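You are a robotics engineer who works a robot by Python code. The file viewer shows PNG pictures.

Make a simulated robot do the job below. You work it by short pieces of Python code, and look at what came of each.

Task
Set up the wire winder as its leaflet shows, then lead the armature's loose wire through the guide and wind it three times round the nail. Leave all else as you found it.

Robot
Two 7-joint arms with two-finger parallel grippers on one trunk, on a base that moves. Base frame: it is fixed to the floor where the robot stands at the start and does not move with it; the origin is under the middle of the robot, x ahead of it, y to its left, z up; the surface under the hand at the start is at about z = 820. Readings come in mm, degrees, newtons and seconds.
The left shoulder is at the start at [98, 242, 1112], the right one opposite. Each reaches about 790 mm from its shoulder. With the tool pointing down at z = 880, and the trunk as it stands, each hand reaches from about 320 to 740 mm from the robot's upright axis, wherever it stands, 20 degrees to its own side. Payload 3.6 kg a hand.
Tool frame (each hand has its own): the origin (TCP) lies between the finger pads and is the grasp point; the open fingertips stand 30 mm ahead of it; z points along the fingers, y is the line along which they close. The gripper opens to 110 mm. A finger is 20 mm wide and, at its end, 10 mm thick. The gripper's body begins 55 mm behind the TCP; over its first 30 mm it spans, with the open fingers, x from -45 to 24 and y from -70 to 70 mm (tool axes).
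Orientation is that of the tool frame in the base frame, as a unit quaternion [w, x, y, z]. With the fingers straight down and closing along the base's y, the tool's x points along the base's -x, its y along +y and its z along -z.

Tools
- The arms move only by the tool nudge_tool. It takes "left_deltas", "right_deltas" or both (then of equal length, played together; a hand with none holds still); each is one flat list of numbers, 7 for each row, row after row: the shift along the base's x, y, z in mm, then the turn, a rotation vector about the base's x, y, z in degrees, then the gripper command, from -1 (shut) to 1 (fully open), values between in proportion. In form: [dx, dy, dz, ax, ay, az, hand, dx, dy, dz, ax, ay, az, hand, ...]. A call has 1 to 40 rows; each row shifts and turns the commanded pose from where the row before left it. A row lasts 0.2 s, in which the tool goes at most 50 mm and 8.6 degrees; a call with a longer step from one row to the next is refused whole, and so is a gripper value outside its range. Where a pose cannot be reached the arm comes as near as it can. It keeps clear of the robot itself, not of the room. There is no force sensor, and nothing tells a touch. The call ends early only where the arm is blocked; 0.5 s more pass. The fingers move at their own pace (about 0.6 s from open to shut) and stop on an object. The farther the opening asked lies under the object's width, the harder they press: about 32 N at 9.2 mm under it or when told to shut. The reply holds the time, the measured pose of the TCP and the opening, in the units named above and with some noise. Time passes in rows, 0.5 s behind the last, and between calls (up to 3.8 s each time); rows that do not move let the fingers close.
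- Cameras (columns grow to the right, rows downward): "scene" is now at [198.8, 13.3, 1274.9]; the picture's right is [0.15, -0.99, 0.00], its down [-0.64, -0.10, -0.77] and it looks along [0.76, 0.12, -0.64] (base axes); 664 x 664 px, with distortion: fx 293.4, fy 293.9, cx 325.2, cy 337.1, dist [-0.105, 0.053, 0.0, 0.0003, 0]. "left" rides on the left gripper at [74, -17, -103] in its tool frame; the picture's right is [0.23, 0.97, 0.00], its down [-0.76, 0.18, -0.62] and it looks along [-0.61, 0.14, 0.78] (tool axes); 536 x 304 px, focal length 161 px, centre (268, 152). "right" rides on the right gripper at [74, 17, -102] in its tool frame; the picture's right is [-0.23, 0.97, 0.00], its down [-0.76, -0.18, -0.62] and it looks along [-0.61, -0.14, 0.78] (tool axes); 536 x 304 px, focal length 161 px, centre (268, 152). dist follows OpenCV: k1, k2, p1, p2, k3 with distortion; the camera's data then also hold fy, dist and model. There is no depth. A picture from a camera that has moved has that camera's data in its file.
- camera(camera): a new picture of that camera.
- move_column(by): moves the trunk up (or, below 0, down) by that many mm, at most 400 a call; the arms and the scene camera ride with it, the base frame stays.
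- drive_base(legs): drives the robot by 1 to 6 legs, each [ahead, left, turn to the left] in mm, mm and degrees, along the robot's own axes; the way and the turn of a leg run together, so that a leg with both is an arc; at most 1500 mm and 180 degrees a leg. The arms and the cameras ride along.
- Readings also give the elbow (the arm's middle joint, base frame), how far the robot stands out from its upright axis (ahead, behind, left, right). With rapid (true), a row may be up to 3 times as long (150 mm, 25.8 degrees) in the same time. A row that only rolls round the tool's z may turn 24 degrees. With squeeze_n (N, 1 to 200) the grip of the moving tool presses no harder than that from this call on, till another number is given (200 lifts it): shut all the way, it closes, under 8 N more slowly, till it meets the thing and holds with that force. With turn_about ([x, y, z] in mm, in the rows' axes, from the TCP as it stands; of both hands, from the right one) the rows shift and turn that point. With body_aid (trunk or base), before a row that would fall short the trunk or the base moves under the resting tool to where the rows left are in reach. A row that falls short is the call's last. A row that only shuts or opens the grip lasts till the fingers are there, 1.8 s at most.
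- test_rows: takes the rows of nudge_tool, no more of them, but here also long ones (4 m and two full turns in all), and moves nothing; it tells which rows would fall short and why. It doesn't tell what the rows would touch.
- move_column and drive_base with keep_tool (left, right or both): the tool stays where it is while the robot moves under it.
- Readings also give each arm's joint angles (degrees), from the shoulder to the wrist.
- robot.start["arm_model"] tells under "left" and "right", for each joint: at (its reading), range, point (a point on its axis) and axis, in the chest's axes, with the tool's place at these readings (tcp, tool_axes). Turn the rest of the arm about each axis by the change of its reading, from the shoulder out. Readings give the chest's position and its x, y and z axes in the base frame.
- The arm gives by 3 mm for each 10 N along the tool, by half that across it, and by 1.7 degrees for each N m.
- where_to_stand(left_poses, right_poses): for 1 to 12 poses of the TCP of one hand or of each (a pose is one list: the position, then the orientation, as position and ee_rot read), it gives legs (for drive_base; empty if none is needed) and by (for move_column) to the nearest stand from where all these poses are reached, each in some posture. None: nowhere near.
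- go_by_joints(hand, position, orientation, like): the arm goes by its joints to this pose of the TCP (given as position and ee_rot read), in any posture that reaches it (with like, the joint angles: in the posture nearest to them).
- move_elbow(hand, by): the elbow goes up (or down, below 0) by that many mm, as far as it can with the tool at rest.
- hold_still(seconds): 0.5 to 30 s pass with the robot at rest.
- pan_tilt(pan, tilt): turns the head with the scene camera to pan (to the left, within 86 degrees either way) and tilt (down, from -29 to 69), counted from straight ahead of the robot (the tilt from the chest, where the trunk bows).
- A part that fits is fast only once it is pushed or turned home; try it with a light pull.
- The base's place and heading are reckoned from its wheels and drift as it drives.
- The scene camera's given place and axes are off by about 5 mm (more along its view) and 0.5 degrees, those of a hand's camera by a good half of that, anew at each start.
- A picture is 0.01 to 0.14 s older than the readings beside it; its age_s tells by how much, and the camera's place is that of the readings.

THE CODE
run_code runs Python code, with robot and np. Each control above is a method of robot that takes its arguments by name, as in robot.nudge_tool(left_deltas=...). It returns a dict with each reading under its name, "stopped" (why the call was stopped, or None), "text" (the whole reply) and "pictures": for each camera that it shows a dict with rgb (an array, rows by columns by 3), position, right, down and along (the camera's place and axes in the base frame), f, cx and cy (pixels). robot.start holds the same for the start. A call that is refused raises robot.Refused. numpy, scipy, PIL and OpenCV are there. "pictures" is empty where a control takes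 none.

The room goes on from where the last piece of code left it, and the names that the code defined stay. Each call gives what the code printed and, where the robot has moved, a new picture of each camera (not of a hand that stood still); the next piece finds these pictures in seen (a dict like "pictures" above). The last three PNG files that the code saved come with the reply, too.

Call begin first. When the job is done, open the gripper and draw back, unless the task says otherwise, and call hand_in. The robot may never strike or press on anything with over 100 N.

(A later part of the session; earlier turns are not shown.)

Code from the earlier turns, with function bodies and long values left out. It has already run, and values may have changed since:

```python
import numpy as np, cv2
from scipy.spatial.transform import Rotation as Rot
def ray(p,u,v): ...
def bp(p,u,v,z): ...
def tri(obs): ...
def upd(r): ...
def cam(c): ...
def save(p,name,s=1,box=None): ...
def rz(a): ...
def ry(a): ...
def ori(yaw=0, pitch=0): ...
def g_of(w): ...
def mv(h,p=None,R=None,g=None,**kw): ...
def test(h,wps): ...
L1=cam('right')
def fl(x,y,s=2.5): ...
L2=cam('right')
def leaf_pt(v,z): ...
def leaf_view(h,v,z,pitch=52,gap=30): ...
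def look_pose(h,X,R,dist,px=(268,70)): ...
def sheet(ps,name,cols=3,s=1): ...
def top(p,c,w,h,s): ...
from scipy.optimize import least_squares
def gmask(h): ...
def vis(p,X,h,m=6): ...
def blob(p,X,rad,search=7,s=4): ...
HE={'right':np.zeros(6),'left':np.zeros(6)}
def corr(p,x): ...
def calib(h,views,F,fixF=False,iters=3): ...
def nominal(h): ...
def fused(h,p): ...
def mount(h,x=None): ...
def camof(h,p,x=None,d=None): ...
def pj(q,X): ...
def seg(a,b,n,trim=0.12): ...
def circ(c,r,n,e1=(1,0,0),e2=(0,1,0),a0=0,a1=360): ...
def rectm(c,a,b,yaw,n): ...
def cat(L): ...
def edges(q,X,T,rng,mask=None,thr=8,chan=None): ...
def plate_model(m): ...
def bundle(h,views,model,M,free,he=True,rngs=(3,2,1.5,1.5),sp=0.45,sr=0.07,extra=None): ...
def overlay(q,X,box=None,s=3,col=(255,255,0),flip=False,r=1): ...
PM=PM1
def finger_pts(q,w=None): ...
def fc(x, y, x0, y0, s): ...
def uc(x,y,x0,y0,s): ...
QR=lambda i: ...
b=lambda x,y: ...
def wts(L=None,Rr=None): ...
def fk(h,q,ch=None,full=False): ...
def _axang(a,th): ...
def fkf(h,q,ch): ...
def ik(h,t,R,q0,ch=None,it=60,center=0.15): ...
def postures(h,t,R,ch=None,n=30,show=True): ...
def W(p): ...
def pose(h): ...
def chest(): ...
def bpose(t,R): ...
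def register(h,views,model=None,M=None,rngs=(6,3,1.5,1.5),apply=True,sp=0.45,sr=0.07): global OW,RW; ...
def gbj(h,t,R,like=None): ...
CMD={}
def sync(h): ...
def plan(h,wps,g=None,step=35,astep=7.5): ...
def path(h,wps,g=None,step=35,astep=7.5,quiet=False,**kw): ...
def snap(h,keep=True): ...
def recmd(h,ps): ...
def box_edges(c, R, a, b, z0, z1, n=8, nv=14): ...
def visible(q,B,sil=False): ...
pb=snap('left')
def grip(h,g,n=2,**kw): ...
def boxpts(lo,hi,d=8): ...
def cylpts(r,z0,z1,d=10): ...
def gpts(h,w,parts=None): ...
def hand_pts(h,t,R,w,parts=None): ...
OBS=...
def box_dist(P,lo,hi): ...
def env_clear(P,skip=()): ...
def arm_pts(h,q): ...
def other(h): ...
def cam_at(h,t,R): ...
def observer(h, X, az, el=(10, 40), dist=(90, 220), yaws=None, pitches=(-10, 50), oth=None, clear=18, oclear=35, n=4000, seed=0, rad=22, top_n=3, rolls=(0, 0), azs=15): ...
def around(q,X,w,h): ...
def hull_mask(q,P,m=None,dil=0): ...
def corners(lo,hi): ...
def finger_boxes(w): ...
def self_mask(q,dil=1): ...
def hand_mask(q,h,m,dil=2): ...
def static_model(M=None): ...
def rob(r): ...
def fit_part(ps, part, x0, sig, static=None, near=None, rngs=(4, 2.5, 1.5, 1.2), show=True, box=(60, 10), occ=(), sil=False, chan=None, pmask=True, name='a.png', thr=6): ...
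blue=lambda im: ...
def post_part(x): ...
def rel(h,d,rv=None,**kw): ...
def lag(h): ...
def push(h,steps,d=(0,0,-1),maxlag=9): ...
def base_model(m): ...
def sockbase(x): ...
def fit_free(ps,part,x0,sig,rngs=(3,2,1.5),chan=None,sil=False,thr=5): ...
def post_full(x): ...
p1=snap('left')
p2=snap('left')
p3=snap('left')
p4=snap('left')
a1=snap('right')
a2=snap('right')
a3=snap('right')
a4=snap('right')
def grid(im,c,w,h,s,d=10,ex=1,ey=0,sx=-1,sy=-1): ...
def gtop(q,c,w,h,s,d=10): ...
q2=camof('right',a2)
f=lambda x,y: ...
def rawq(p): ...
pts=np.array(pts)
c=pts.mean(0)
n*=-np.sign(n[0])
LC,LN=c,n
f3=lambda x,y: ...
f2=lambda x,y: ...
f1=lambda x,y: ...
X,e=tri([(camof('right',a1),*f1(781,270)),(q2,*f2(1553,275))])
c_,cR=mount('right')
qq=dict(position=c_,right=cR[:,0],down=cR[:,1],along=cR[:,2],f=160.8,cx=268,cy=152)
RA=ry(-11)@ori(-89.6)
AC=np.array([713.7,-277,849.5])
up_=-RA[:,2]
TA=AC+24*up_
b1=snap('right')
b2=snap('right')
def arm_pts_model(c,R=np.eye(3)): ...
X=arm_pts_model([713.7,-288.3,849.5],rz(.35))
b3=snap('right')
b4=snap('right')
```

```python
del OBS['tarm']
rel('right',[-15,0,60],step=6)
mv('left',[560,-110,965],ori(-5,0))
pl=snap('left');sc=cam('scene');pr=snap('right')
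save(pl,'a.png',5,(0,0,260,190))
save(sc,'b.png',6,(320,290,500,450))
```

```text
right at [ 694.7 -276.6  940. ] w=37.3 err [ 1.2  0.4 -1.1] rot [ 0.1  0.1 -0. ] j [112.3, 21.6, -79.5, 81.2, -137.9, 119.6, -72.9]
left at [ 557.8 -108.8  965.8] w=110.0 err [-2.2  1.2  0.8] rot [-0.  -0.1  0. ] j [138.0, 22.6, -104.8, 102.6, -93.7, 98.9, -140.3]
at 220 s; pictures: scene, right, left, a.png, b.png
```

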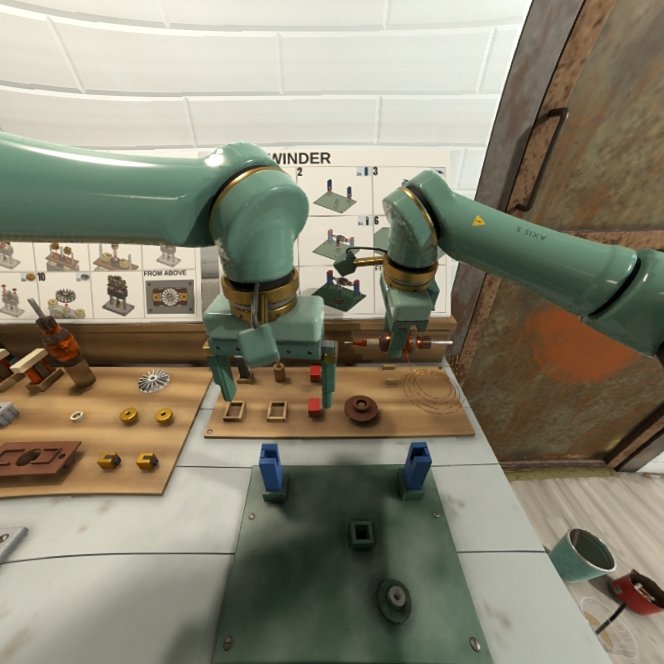

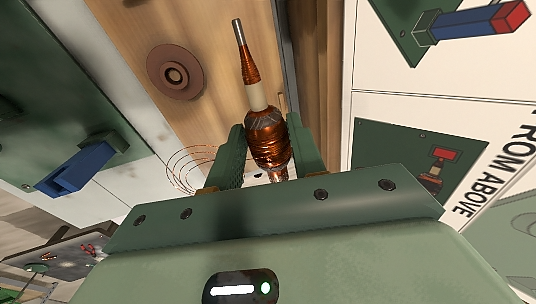

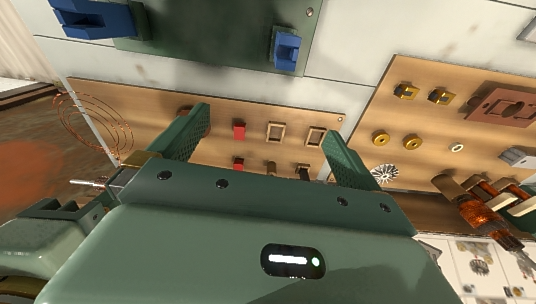

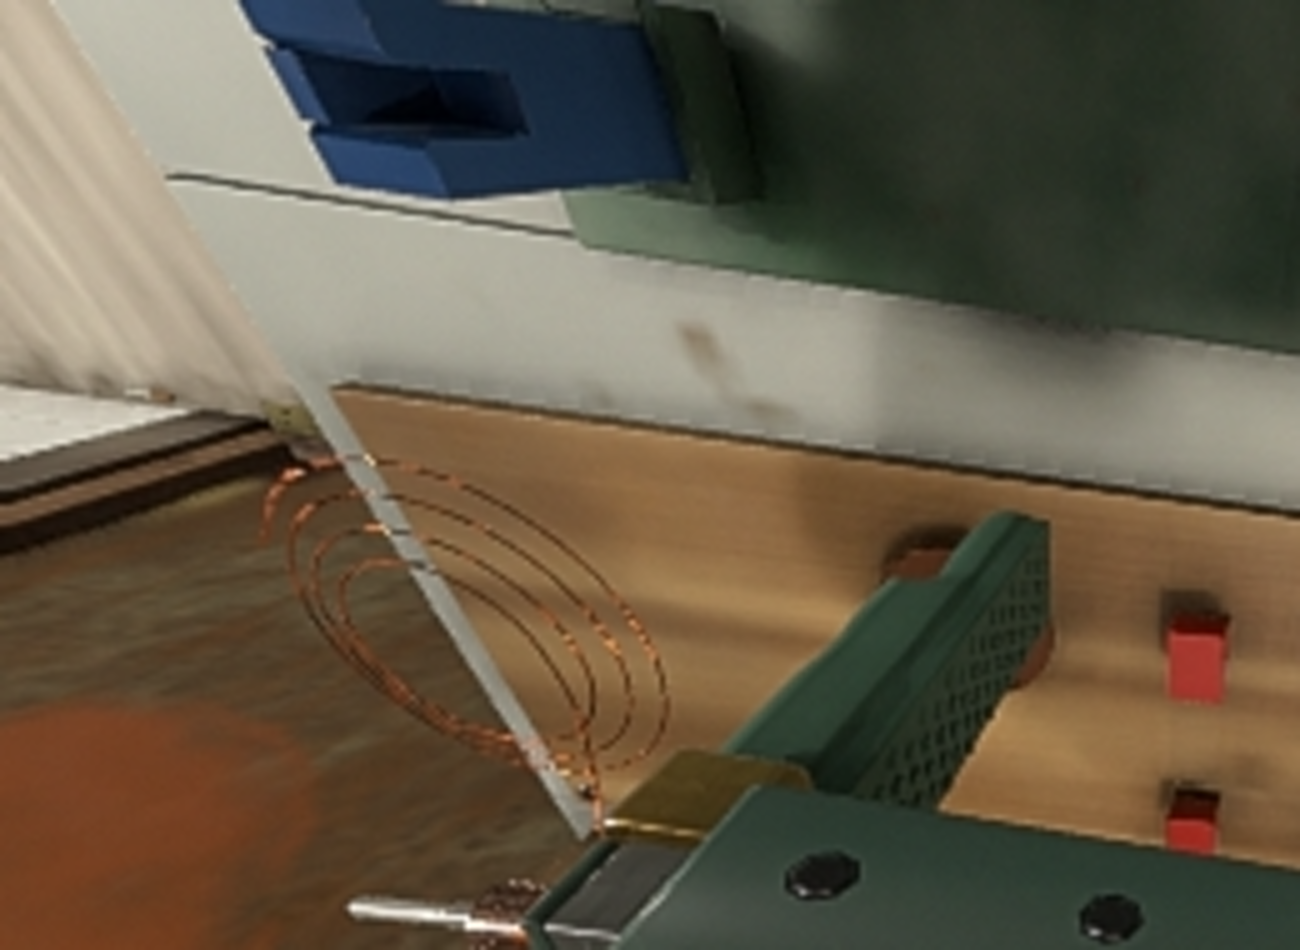

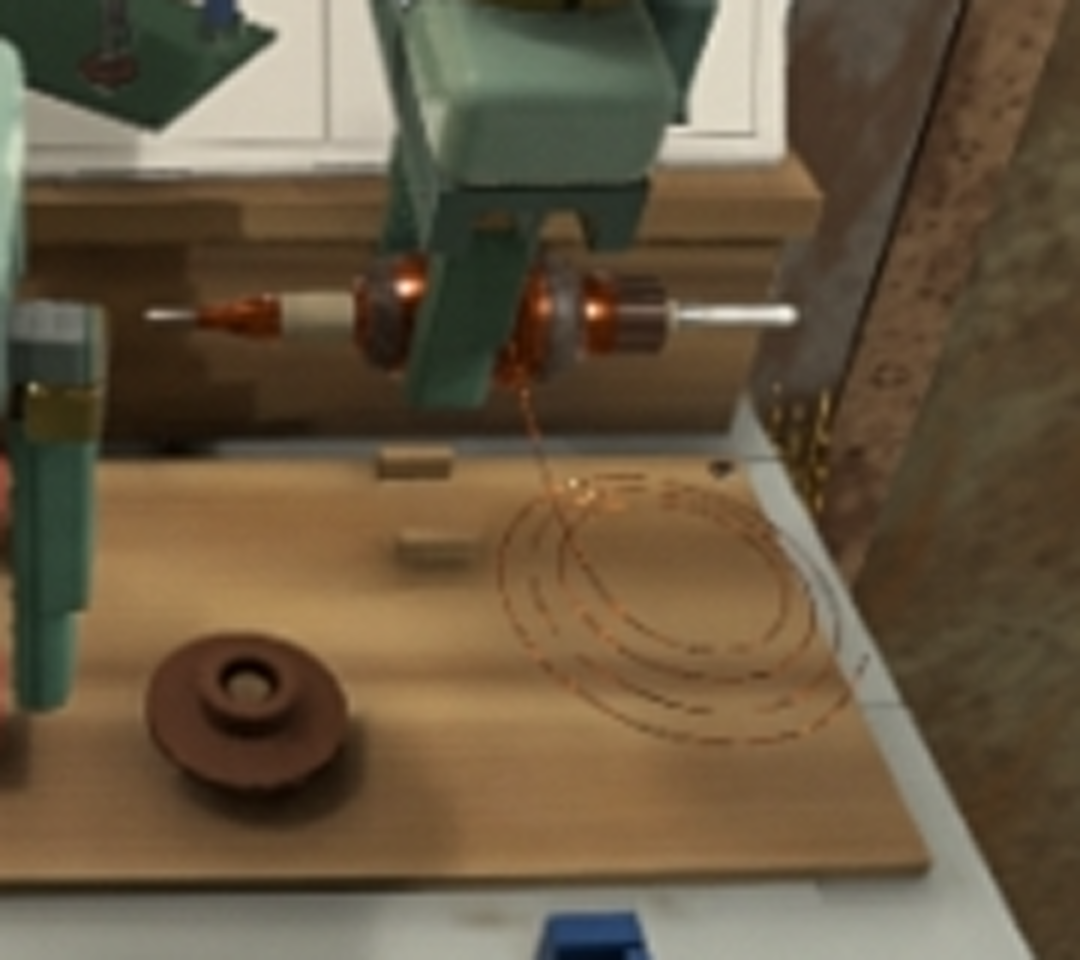

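```python
mv('left',[500,20,960],ori(0,0))
RB=ry(5)@ori(-89.6)
path('right',[([660,-277,1000],None),([590,-215,1010],RB),([504,-178,1000],RB)],step=18,astep=4)
upd(robot.hold_still(seconds=1))
pl=snap('left');sc=cam('scene');pr=snap('right')
save(sc,'b.png',5,(240,400,500,620))
```

```text
left at [500.2  19.6 960.6] w=110.0 err [ 0.2 -0.4  0.6] rot [-0.2 -0.3 -0.3] j [144.5, 48.9, -108.6, 125.3, -97.3, 102.3, -140.2]
right at [ 503.4 -177.3 1001.4] w=37.3 err [-0.6  0.7  1.4] rot [ 0.1 -0.1 -0.2] j [115.1, 10.7, -69.7, 99.4, -128.4, 141.4, -52.0]
at 226 s; pictures: scene, right, left, b.png
```

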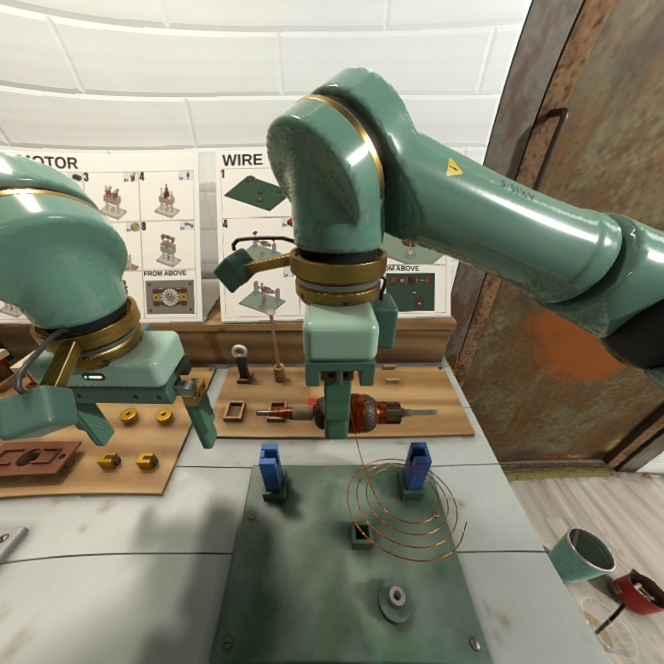

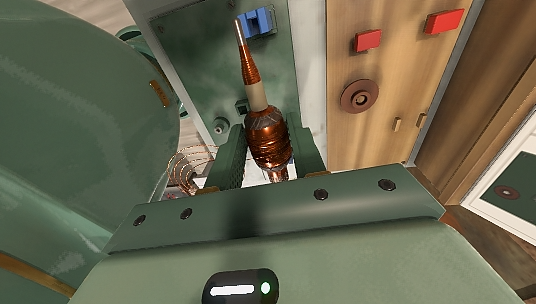

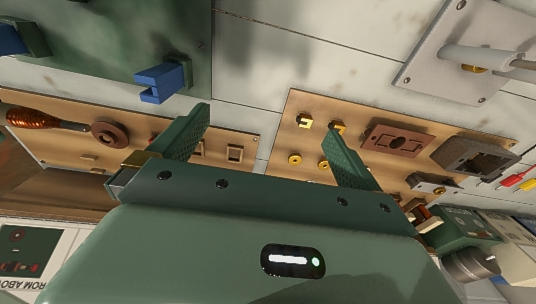

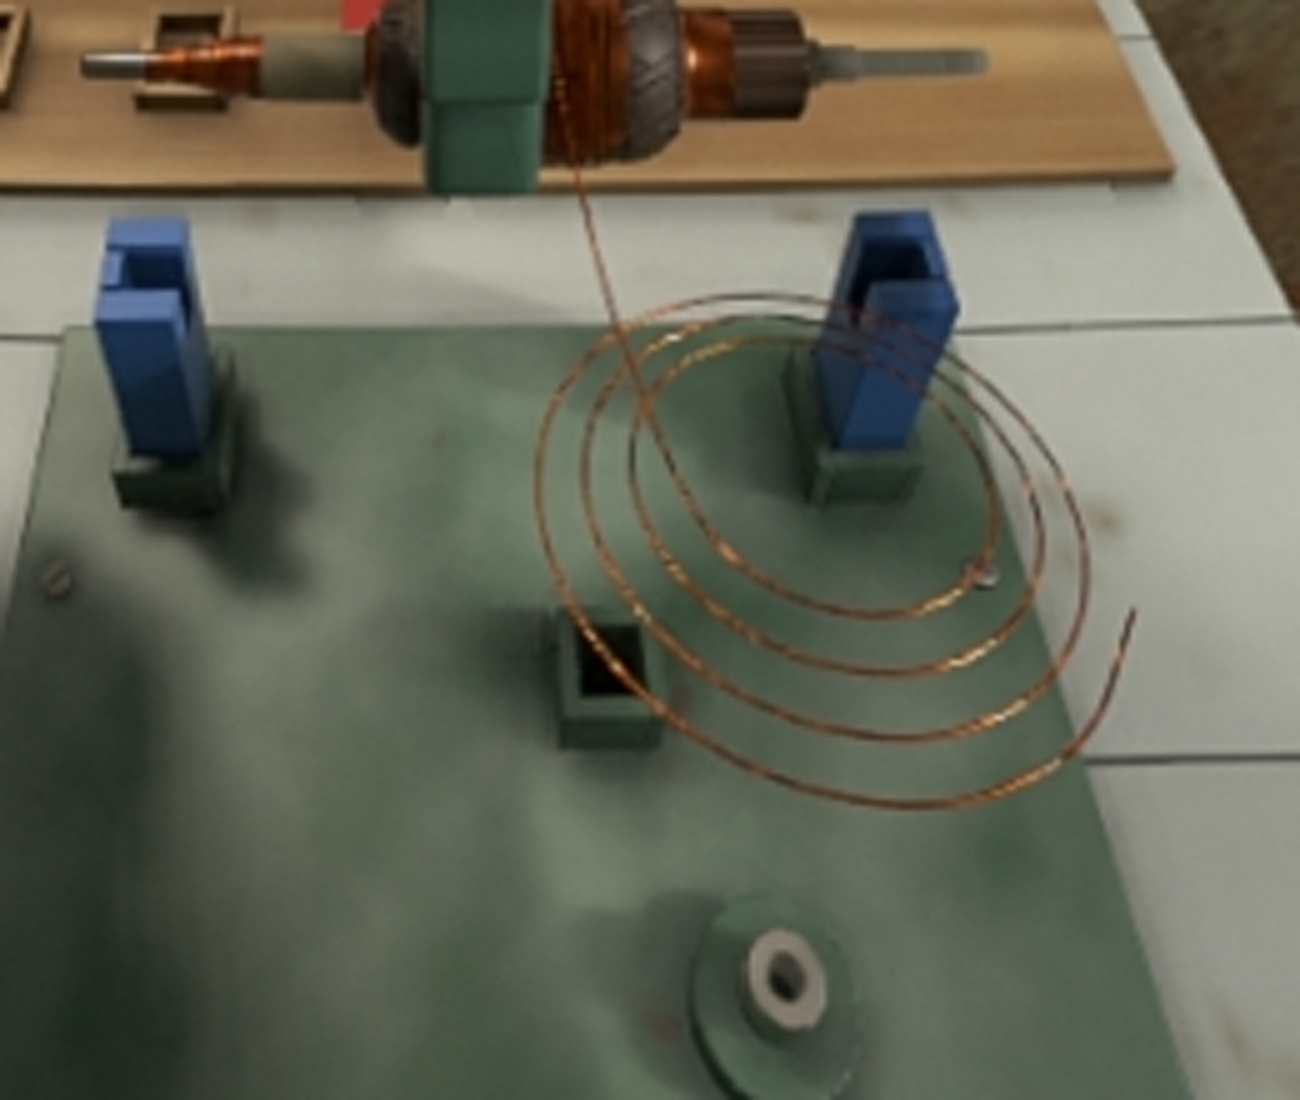

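```python
mv('right',[502.9,-177.5,942],RB,step=12)
SV=[]
for pan,tilt in [(0,35),(0,50),(-15,45),(15,45),(0,43)]:
    upd(robot.pan_tilt(pan=pan,tilt=tilt));SV.append(cam('scene'))
HE['scene']=np.zeros(6)
def scam(p,x=None,d=None):
    q=corr(p,HE['scene'] if x is None else x)
    if d is not None:
        q['position']=q['position']+d[:3];Rr=Rot.from_rotvec(d[3:6],degrees=True).as_matrix()
        for k in('right','down','along'): q[k]=Rr@q[k]
    return q
def cal_scene(views,extraX=None):
    S_=static_model();x=HE['scene'].copy();Dv=np.zeros((len(views),6))
    for rng in(7,4,2.5,1.5,1.2):
        E=[]
        for i,p in enumerate(views):
            q=scam(p,x,Dv[i]);m=np.zeros((664,664),np.uint8)
            for k in('postL','postR'): m=hull_mask(q,corners(*OBS[k]),m,1)
            m=hand_mask(q,'right',m);m=hand_mask(q,'left',m)
            e=list(edges(q,S_[0],S_[1],rng,m));e[2]&=visible(q,S_);E.append(e)
        def res(z):
            D=z[6:].reshape(-1,6)
            return np.concatenate([rob(((pj(scam(p,z[:6],D[i]),S_[0])-E[i][0])*E[i][1]).sum(1)/0.5)[E[i][2]] for i,p in enumerate(views)]+[z[:6]/[6,6,8,.6,.6,.6],(D/[.7,.7,.7,.1,.1,.1]).ravel()])
        s=least_squares(res,np.concatenate([x,Dv.ravel()]),max_nfev=10);x=s.x[:6];Dv=s.x[6:].reshape(-1,6)
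        print(rng,np.sqrt(np.mean(s.fun**2))*.5,x)
    print(Dv);return x,Dv
xs,Dv=cal_scene(SV);HE['scene']=xs
q=scam(SV[-1],None,Dv[-1]);S_=static_model()
X=np.vstack([S_[0][visible(q,S_)],arm_pts_model([500.8,-188.8,918],rz(.35))])
save(overlay(q,X,(220,350,490,640),4.5),'a.png')
```

```text
right at [ 501.2 -178.9  942.8] w=37.3 err [-1.7 -1.4  0.8] rot [ 0.1 -0.1 -0.1] j [106.9, 11.8, -71.4, 104.6, -133.0, 137.6, -48.1]
7 1.3887258713733142 [ 9.87  5.23  3.15  0.4  -2.14  0.41]
4 0.940931706832782 [ 3.9   6.43  3.75  0.56 -1.56 -0.07]
2.5 0.6697483805757867 [-2.21  5.27  4.58  0.37 -0.84 -0.41]
1.5 0.4416513745299004 [-4.09  4.98  4.94  0.33 -0.61 -0.49]
1.2 0.39410921338498905 [-4.44  5.19  5.07  0.35 -0.56 -0.51]
[[-0.55  0.26  0.38  0.04  0.01  0.05]
 [ 0.36 -0.29 -0.4  -0.04 -0.01  0.  ]
 [ 0.06 -0.06  0.02  0.   -0.05 -0.  ]
 [-0.06  0.13 -0.22 -0.05  0.02  0.01]
 [ 0.01 -0.    0.01  0.02  0.   -0.02]]
at 233 s; pictures: scene, right, a.png
```

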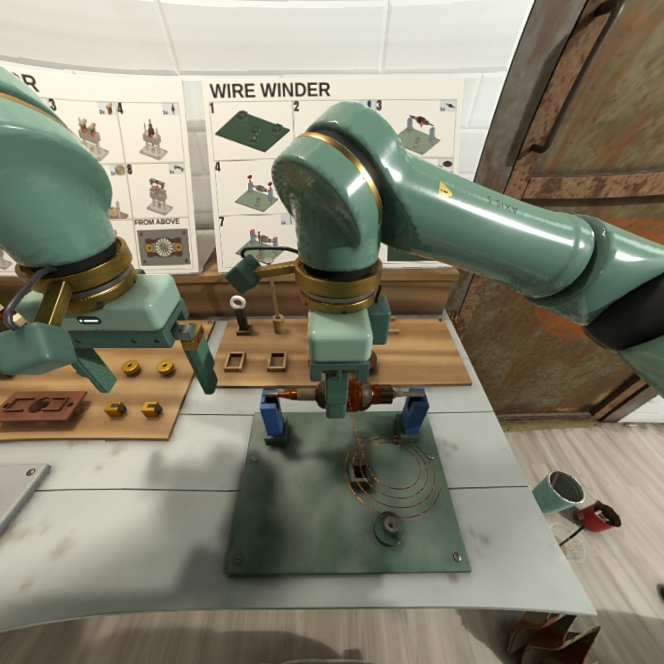

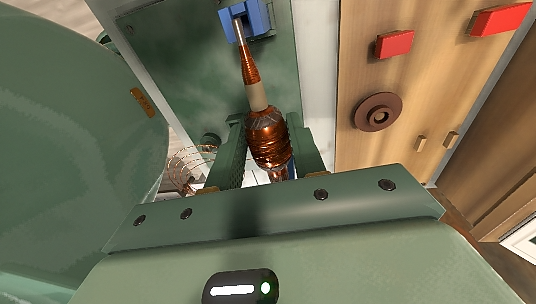

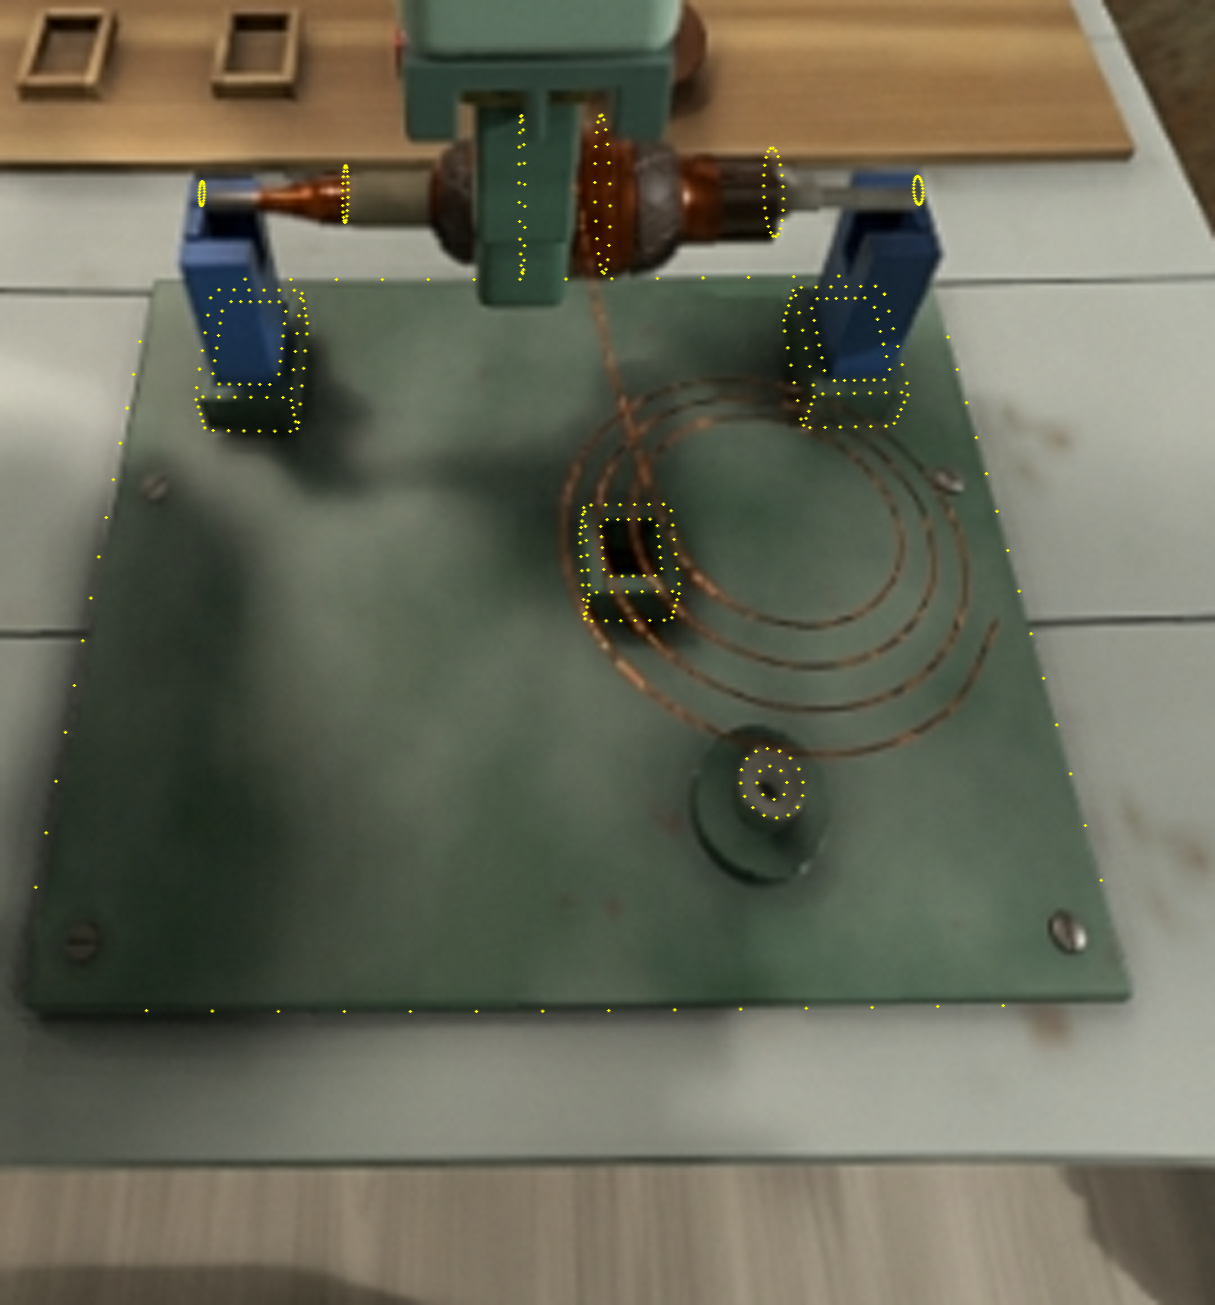

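```python
def static_model(M=None,skip=''):
    m=M or PM;R=rz(m['yaw']);L=[]
    B=box_edges([m['pu'],m['pv'],0],R,95,125,820.6,826.4,16,2);k=B[4][:,0]!=0;L.append([b_[k] for b_ in B])
    P_=[]
    for k in 'LR':
        if k not in skip: P_+=rectm([m[k+'u'],m[k+'v'],m['sz']],m['sa'],m['sb'],m['yaw'],6)
    if 'G' not in skip: P_+=rectm([m['Gu'],m['Gv'],m['gz']],m['ga'],m['ga'],m['yaw'],5)
    if 'N' not in skip: P_+=[circ([m['Nu'],m['Nv'],m['nz']],m['nr'],16),circ([m['Nu'],m['Nv'],m['nz']],m['ni'],8)]
    if P_:
        X,T=cat(P_);up=np.tile([0,0,1.],(len(X),1));L.append([X,T,up,up,np.zeros((len(X),1))])
    for k,a,b_ in(('L',m['sa']+3.9,m['sb']+3.9),('R',m['sa']+3.9,m['sb']+3.9),('G',m['ga']+3.9,m['ga']+3.9)):
        L.append(box_edges([m[k+'u'],m[k+'v'],0],R,a,b_,826.4,m['sz'],6,5))
    return [np.vstack([l[j] for l in L]) for j in range(5)]
xs,Dv=cal_scene(SV);HE['scene']=xs
pr=snap('right');q=camof('right',pr)
X=arm_pts_model([500.8,-188.8,918],rz(.35))
qs=scam(SV[-1],None,Dv[-1])
sheet([cv2.resize(overlay(q,None,(205,0,285,80),9),(720,720)),overlay(qs,X,(250,375,310,435),12),overlay(qs,X,(385,375,445,435),12),overlay(qs,static_model()[0][visible(qs,static_model())],(330,450,480,600),4.8)],'a.png',2)
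```

```text
7 1.1579389079812878 [-5.59  4.31  3.98  0.34 -0.36 -0.47]
4 0.8531630717662204 [-5.51  4.68  3.47  0.43 -0.41 -0.52]
2.5 0.5498116114050364 [-5.94  5.25  3.58  0.48 -0.39 -0.64]
1.5 0.4542453879331268 [-6.08  5.55  3.58  0.52 -0.37 -0.67]
1.2 0.41371281795883874 [-6.27  5.7   3.64  0.53 -0.35 -0.68]
[[-0.51  0.3   0.6   0.03  0.01  0.1 ]
 [ 0.27 -0.37 -0.66 -0.03 -0.02 -0.03]
 [-0.09 -0.12  0.15 -0.02 -0.05 -0.  ]
 [ 0.06  0.34 -0.31 -0.05  0.04 -0.02]
 [-0.05 -0.01  0.03  0.02 -0.   -0.02]]
at 233 s; pictures: a.png
```

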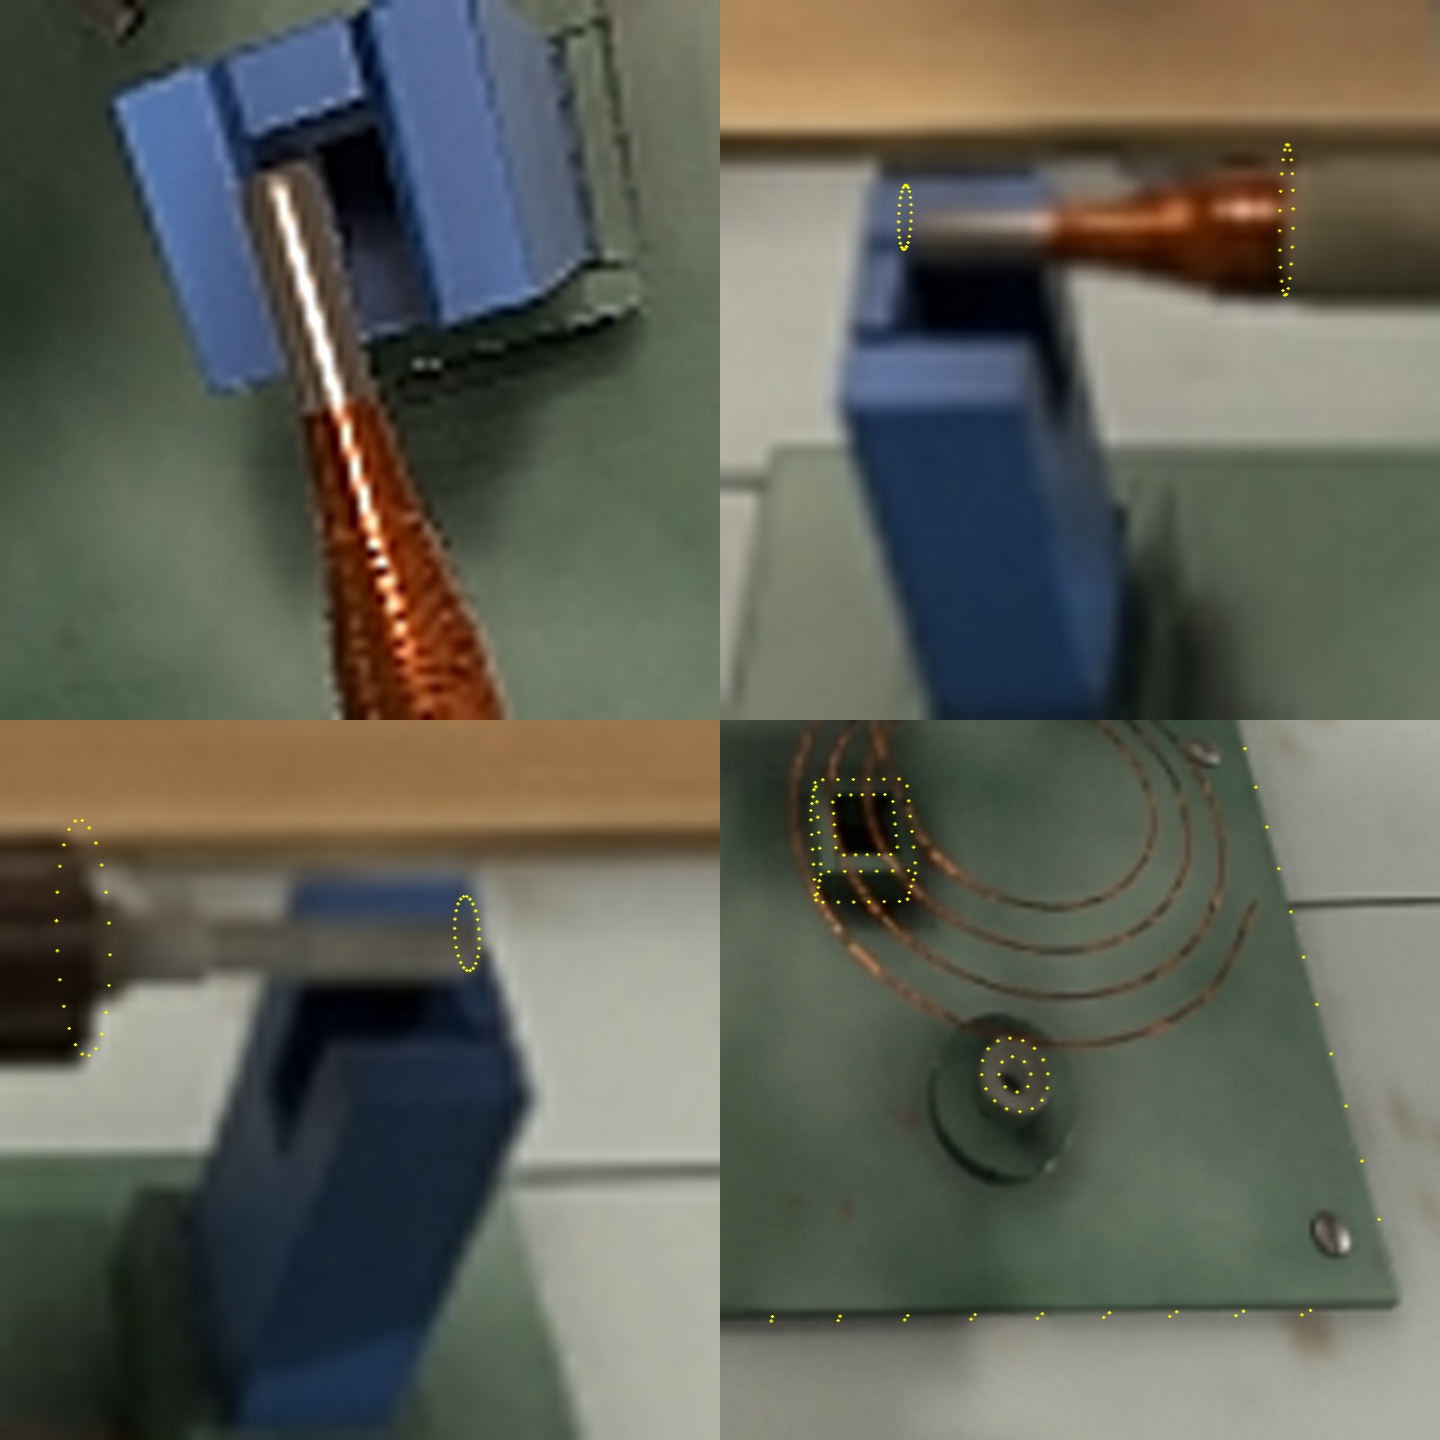

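```python
u_=lambda x,y:uc(x,y,205,0,9)
print('shaft end',bp(q,*u_(282,166),917.5),'shaft low',bp(q,*u_(343,405),917.5))
print('wall inner',bp(q,*u_(305,116),908.5),'wall outer',bp(q,*u_(290,40),908.5),'corners',bp(q,*u_(113,98),908.5),bp(q,*u_(215,393),908.5),bp(q,*u_(535,292),908.5))
print(q['t'],CMD['right'][0])
```

```text
shaft end [ 500.48 -100.18  917.5 ] shaft low [ 500.23 -113.57  917.5 ]
wall inner [500.93 -97.49 908.5 ] wall outer [501.24 -93.57 908.5 ] corners [488.06 -93.55 908.5 ] [ 488.67 -111.15  908.5 ] [ 514.24 -110.51  908.5 ]
[ 502.02 -177.93  942.57] [ 502.9 -177.5  942. ]
at 233 s; pictures: none, as the robot has not moved
```

```python
rel('right',[0.7,0.7,0])
push('right',[5,3,3,3,3],maxlag=3)
pr=snap('right');q=camof('right',pr);sc=cam('scene')
sheet([cv2.resize(overlay(q,None,(195,0,285,90),8),(720,720)),overlay(sc,None,(250,365,450,565),3.6)],'a.png',2)
```

```text
right at [ 503.8 -178.3  941.7] w=37.3 err [ 0.2 -1.5 -0.3] rot [ 0.1  0.1 -0.1] j [107.0, 11.8, -71.4, 104.4, -132.9, 137.5, -48.3]
cmd [ 503.6 -176.8  937. ] lag [-0.2  1.1  0.8] fkz [ 503.5 -175.8  937.1] w 37.3
cmd [ 503.6 -176.8  934. ] lag [-0.6  0.9 -0.5] fkz [ 502.9 -175.4  933.3] w 37.3
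cmd [ 503.6 -176.8  931. ] lag [-0.9  1.3  0.6] fkz [ 503.2 -175.5  931.1] w 37.3
cmd [ 503.6 -176.8  928. ] lag [0.4 0.8 0.2] fkz [ 503.7 -175.4  927.7] w 37.3
cmd [ 503.6 -176.8  925. ] lag [-0.5  1.3  0.4] fkz [ 503.5 -174.9  924.9] w 37.3
at 238 s; pictures: scene, right, a.png
```

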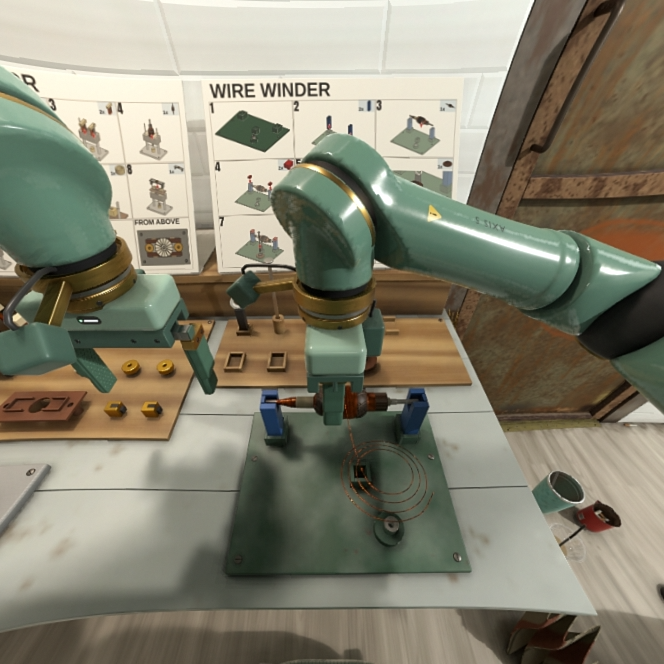

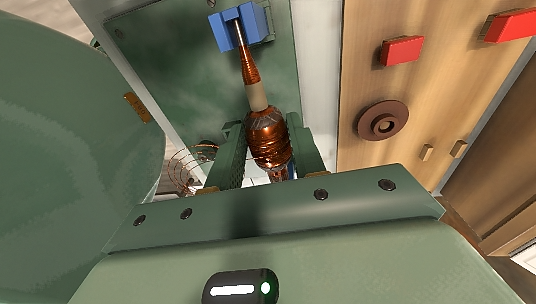

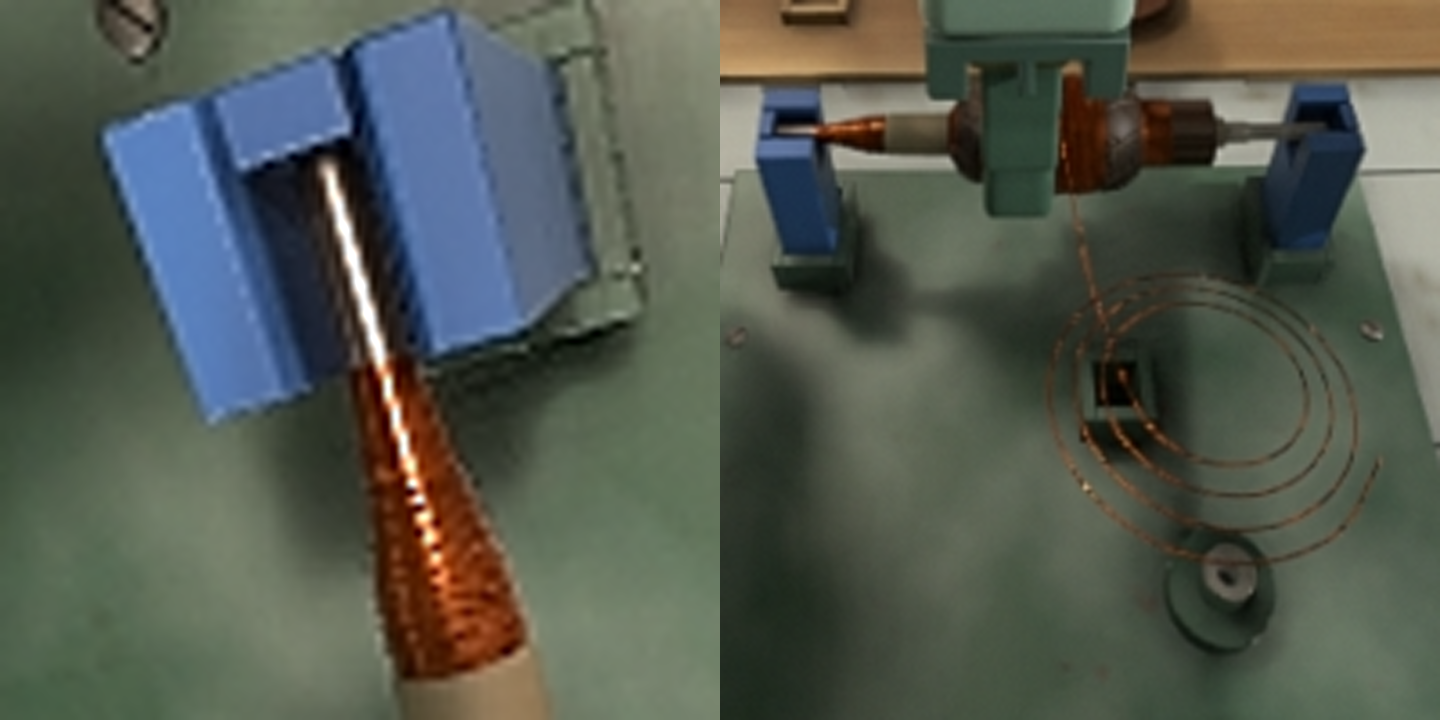

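```python
rel('right',[0,-0.5,0])
push('right',[3,3,2,2,2,2,2,2,2],maxlag=2.6)
pr=snap('right');q=camof('right',pr);sc=cam('scene')
sheet([cv2.resize(overlay(q,None,(195,0,285,90),8),(720,720)),overlay(sc,None,(250,365,450,565),3.6)],'a.png',2)
```

```text
right at [ 502.6 -176.1  925. ] w=37.3 err [-1.   1.2 -0. ] rot [ 0.1 -0.1 -0.1] j [105.0, 11.8, -72.5, 105.0, -133.9, 135.7, -47.1]
cmd [ 503.6 -177.3  922. ] lag [-1.2 -0.4  1. ] fkz [ 502.6 -176.9  922.6] w 37.3
cmd [ 503.6 -177.3  919. ] lag [-0.8  0.7  0.9] fkz [ 502.9 -176.6  919.9] w 37.3
cmd [ 503.6 -177.3  917. ] lag [-0.2 -0.2  1.1] fkz [ 503.6 -177.4  918.3] w 37.3
cmd [ 503.6 -177.3  915. ] lag [-0.9  0.1  1.8] fkz [ 503.7 -177.4  916.5] w 37.3
cmd [ 503.6 -177.3  913. ] lag [-1.   0.5  0.8] fkz [ 502.9 -177.1  913.8] w 37.3
cmd [ 503.6 -177.3  911. ] lag [-1.1  0.6  0.8] fkz [ 503.  -176.9  912. ] w 37.3
cmd [ 503.6 -177.3  909. ] lag [-1.2  0.7  2.8] fkz [ 503.  -176.8  912.2] w 37.3
at 243 s; pictures: scene, right, a.png
```

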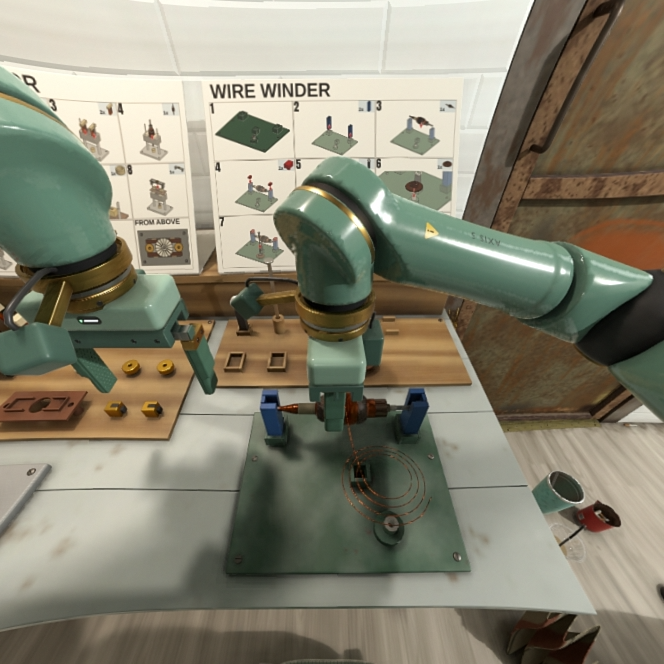

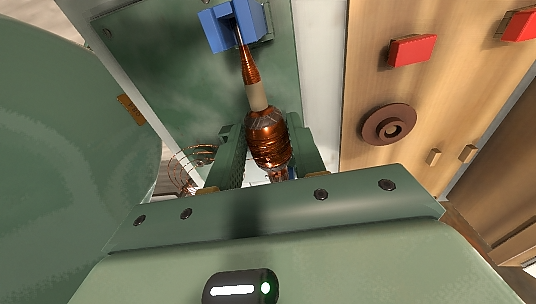

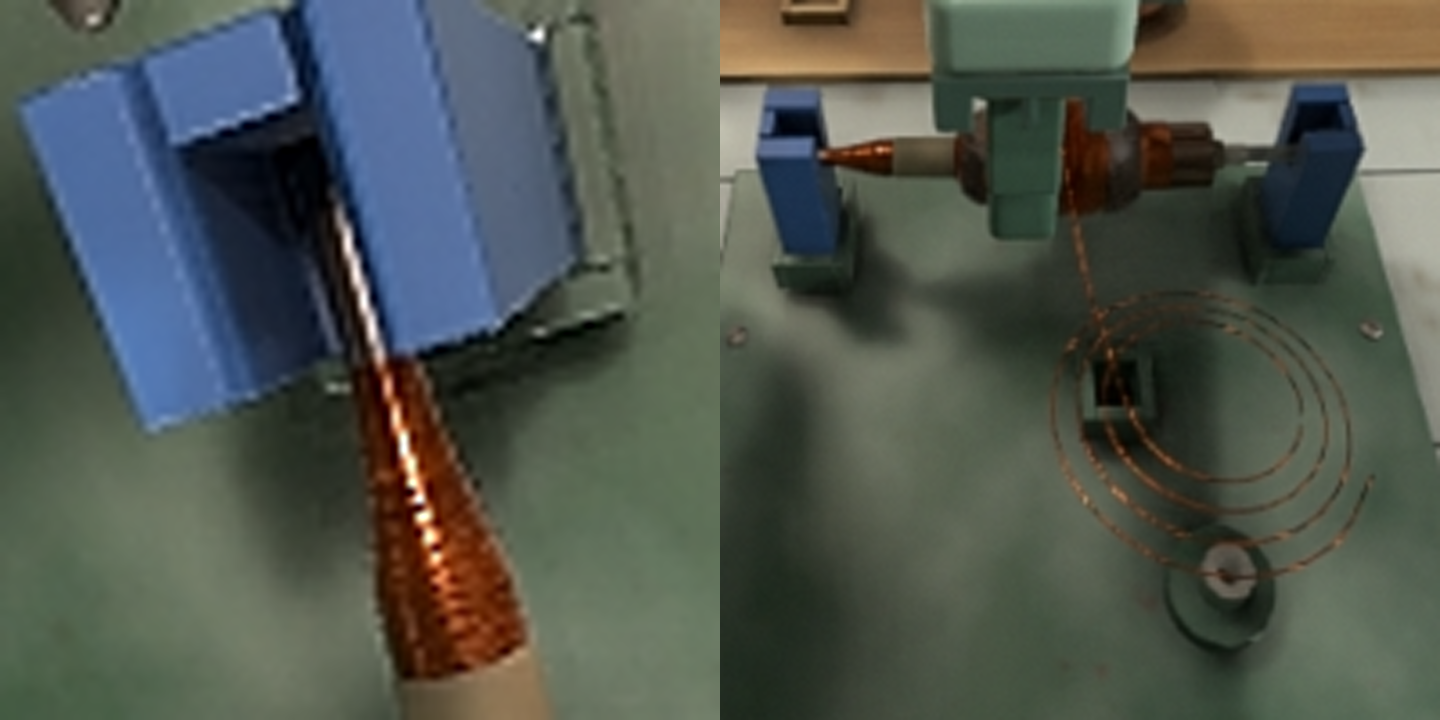

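```python
push('right',[1.5],maxlag=6)
push('right',[3],d=(0,0,1))
grip('right',g_of(42),2);grip('right',g_of(52),2)
rel('right',[4,0,55],step=10)
upd(robot.hold_still(seconds=1.5))
OBS['arm']=([480,-222,867],[522,-155,909]);OBS['shaft']=([489,-280,876],[513,-98,900])
mv('right',[470,-300,985],ori(-50,0),g=1.0)
w1=snap('right');sc=cam('scene');w2=snap('left')
sheet([overlay(sc,None,(250,365,450,565),4),cv2.resize(overlay(camof('right',w1),None,(180,0,380,200),4),(800,800))],'a.png',2)
```

```text
cmd [ 503.6 -177.3  907.5] lag [-1.2  0.8  4.3] fkz [ 503.  -176.6  912.3] w 37.3
cmd [ 503.6 -177.3  910.5] lag [-1.3  0.7  1.4] fkz [ 502.9 -176.7  912.3] w 37.3
right width 42.6
right width 52.5
right at [ 507.6 -176.   965.6] w=52.5 err [-0.   1.3  0.1] rot [-0.   0.1 -0.2] j [110.4, 11.1, -70.8, 101.6, -131.4, 139.4, -50.4]
right at [ 469.3 -300.9  987. ] w=109.9 err [-0.7 -0.9  2. ] rot [ 0.1 -0.1  0.1] j [117.1, 35.7, -69.5, 124.7, -119.0, 135.0, -87.5]
at 250 s; pictures: scene, right, a.png
```

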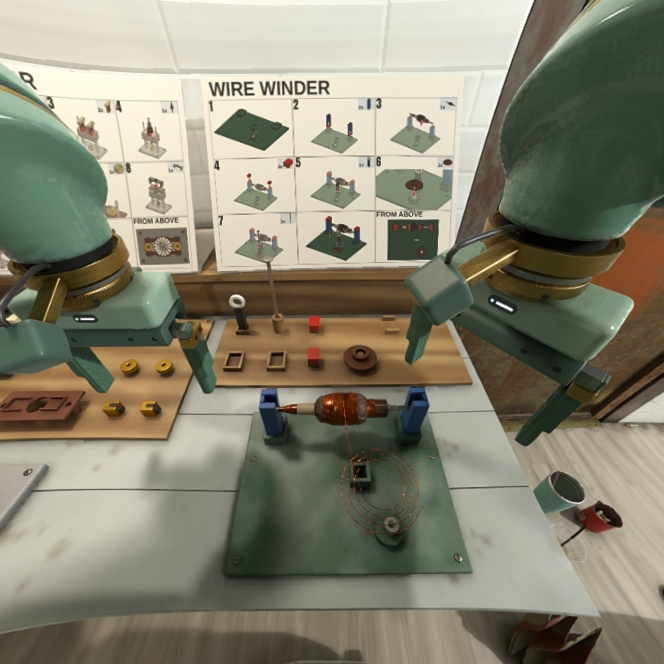

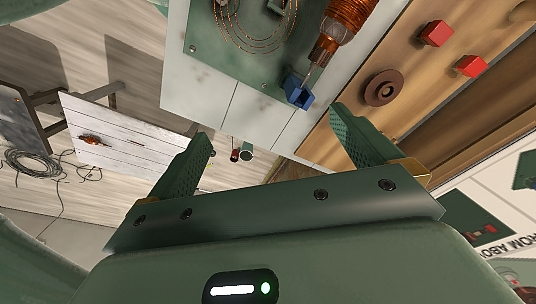

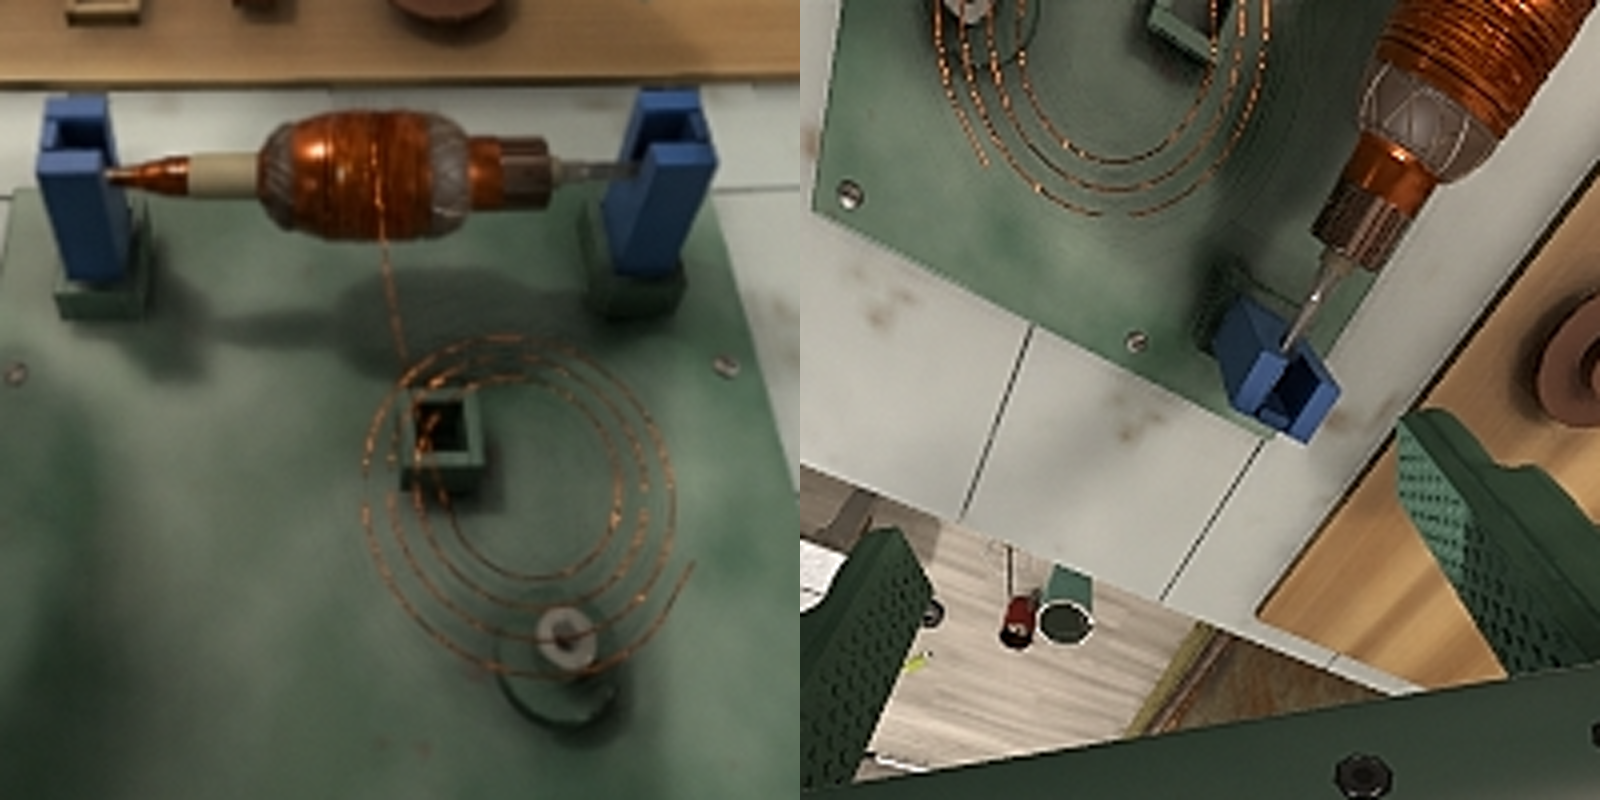

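```python
mv('right',[500,-400,985],ori(-30,0))
path('left',[([540,-40,985],ori(0,0)),([625.3,-149.3,960],ori(0.4,0)),([625.3,-149.3,905],None)],g=g_of(45))
c1=snap('left')
red=lambda im: im[...,0]-1.6*im[...,1]
def cap_part(x):
    R=Rot.from_rotvec(x[3:6],degrees=True).as_matrix();return box_edges(x[:3],R,x[6],x[7],-x[8],0,8,4)
def fit_only(qs,part,x0,sig,chan=None,sil=True,rngs=(3,2,1.5),thr=5,masks=None):
    x=np.array(x0,float);x0=x.copy()
    for rng in rngs:
        B=part(x);EP=[]
        for i,q in enumerate(qs):
            m=(self_mask(q,1) if 'h' in q else None) if masks is None else masks[i]
            e=list(edges(q,B[0],B[1],rng,m,thr,chan));e[2]&=visible(q,B,sil);EP.append(e)
        def res(z):
            B=part(z);return np.concatenate([rob(((pj(q,B[0])-e[0])*e[1]).sum(1)/0.5)[e[2]] for q,e in zip(qs,EP)]+[(z-x0)/sig])
        s=least_squares(res,x,max_nfev=15);x=s.x
    print('fit',x,'sd',np.sqrt(np.diag(np.linalg.inv(s.jac.T@s.jac))),[int(e[2].sum()) for e in EP]);return x
qs=[camof('left',c1),QR(17),QR(18),QR(19),QR(22),camof('right',a1),camof('left',pb)]
xc1=fit_only(qs,cap_part,[625.3,-149.3,850.3,0,0,.4,14,9,10],[2,2,2,.5,.5,2,1,1,2],red)
qs2=[camof('left',c1),QR(18),QR(19),camof('right',a1),camof('right',a2),camof('left',pb),camof('right',pr)]
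xc2=fit_only(qs2,cap_part,[712,-148.5,850.3,0,0,.4,14,9,10],[2,2,2,.5,.5,2,1,1,2],red)
ims=[]
for q,x in ((qs[0],xc1),(qs[1],xc1),(qs2[0],xc2),(qs2[4],xc2)):
    B=cap_part(x);ims.append(overlay(q,B[0][visible(q,B)],around(q,x[:3],60,60),7))
sheet(ims,'a.png',4)
```

```text
right at [ 498.4 -400.8  985.9] w=109.9 err [-1.6 -0.8  0.9] rot [0.  0.  0.2] j [123.6, 54.9, -78.6, 123.2, -117.2, 132.3, -127.1]
left at [ 626.1 -150.1  904.4] w=45.0 err [ 0.8 -0.8 -0.6] rot [ 0.1 -0.  -0.1] j [129.3, 11.3, -108.7, 83.6, -95.8, 94.6, -141.2]
fit [ 625.52 -148.33  851.43   -0.29    0.02    0.16   12.47    8.47   12.13] sd [0.11 0.08 0.18 0.44 0.43 0.45 0.1  0.07 0.27] [40, 40, 40, 40, 40, 14, 40]
fit [ 708.71 -148.04  849.74   -0.04    0.26    1.52   13.1     8.72   11.67] sd [0.19 0.09 0.2  0.44 0.45 0.48 0.17 0.09 0.29] [23, 40, 40, 23, 27, 28, 9]
at 254 s; pictures: scene, right, left, a.png
```

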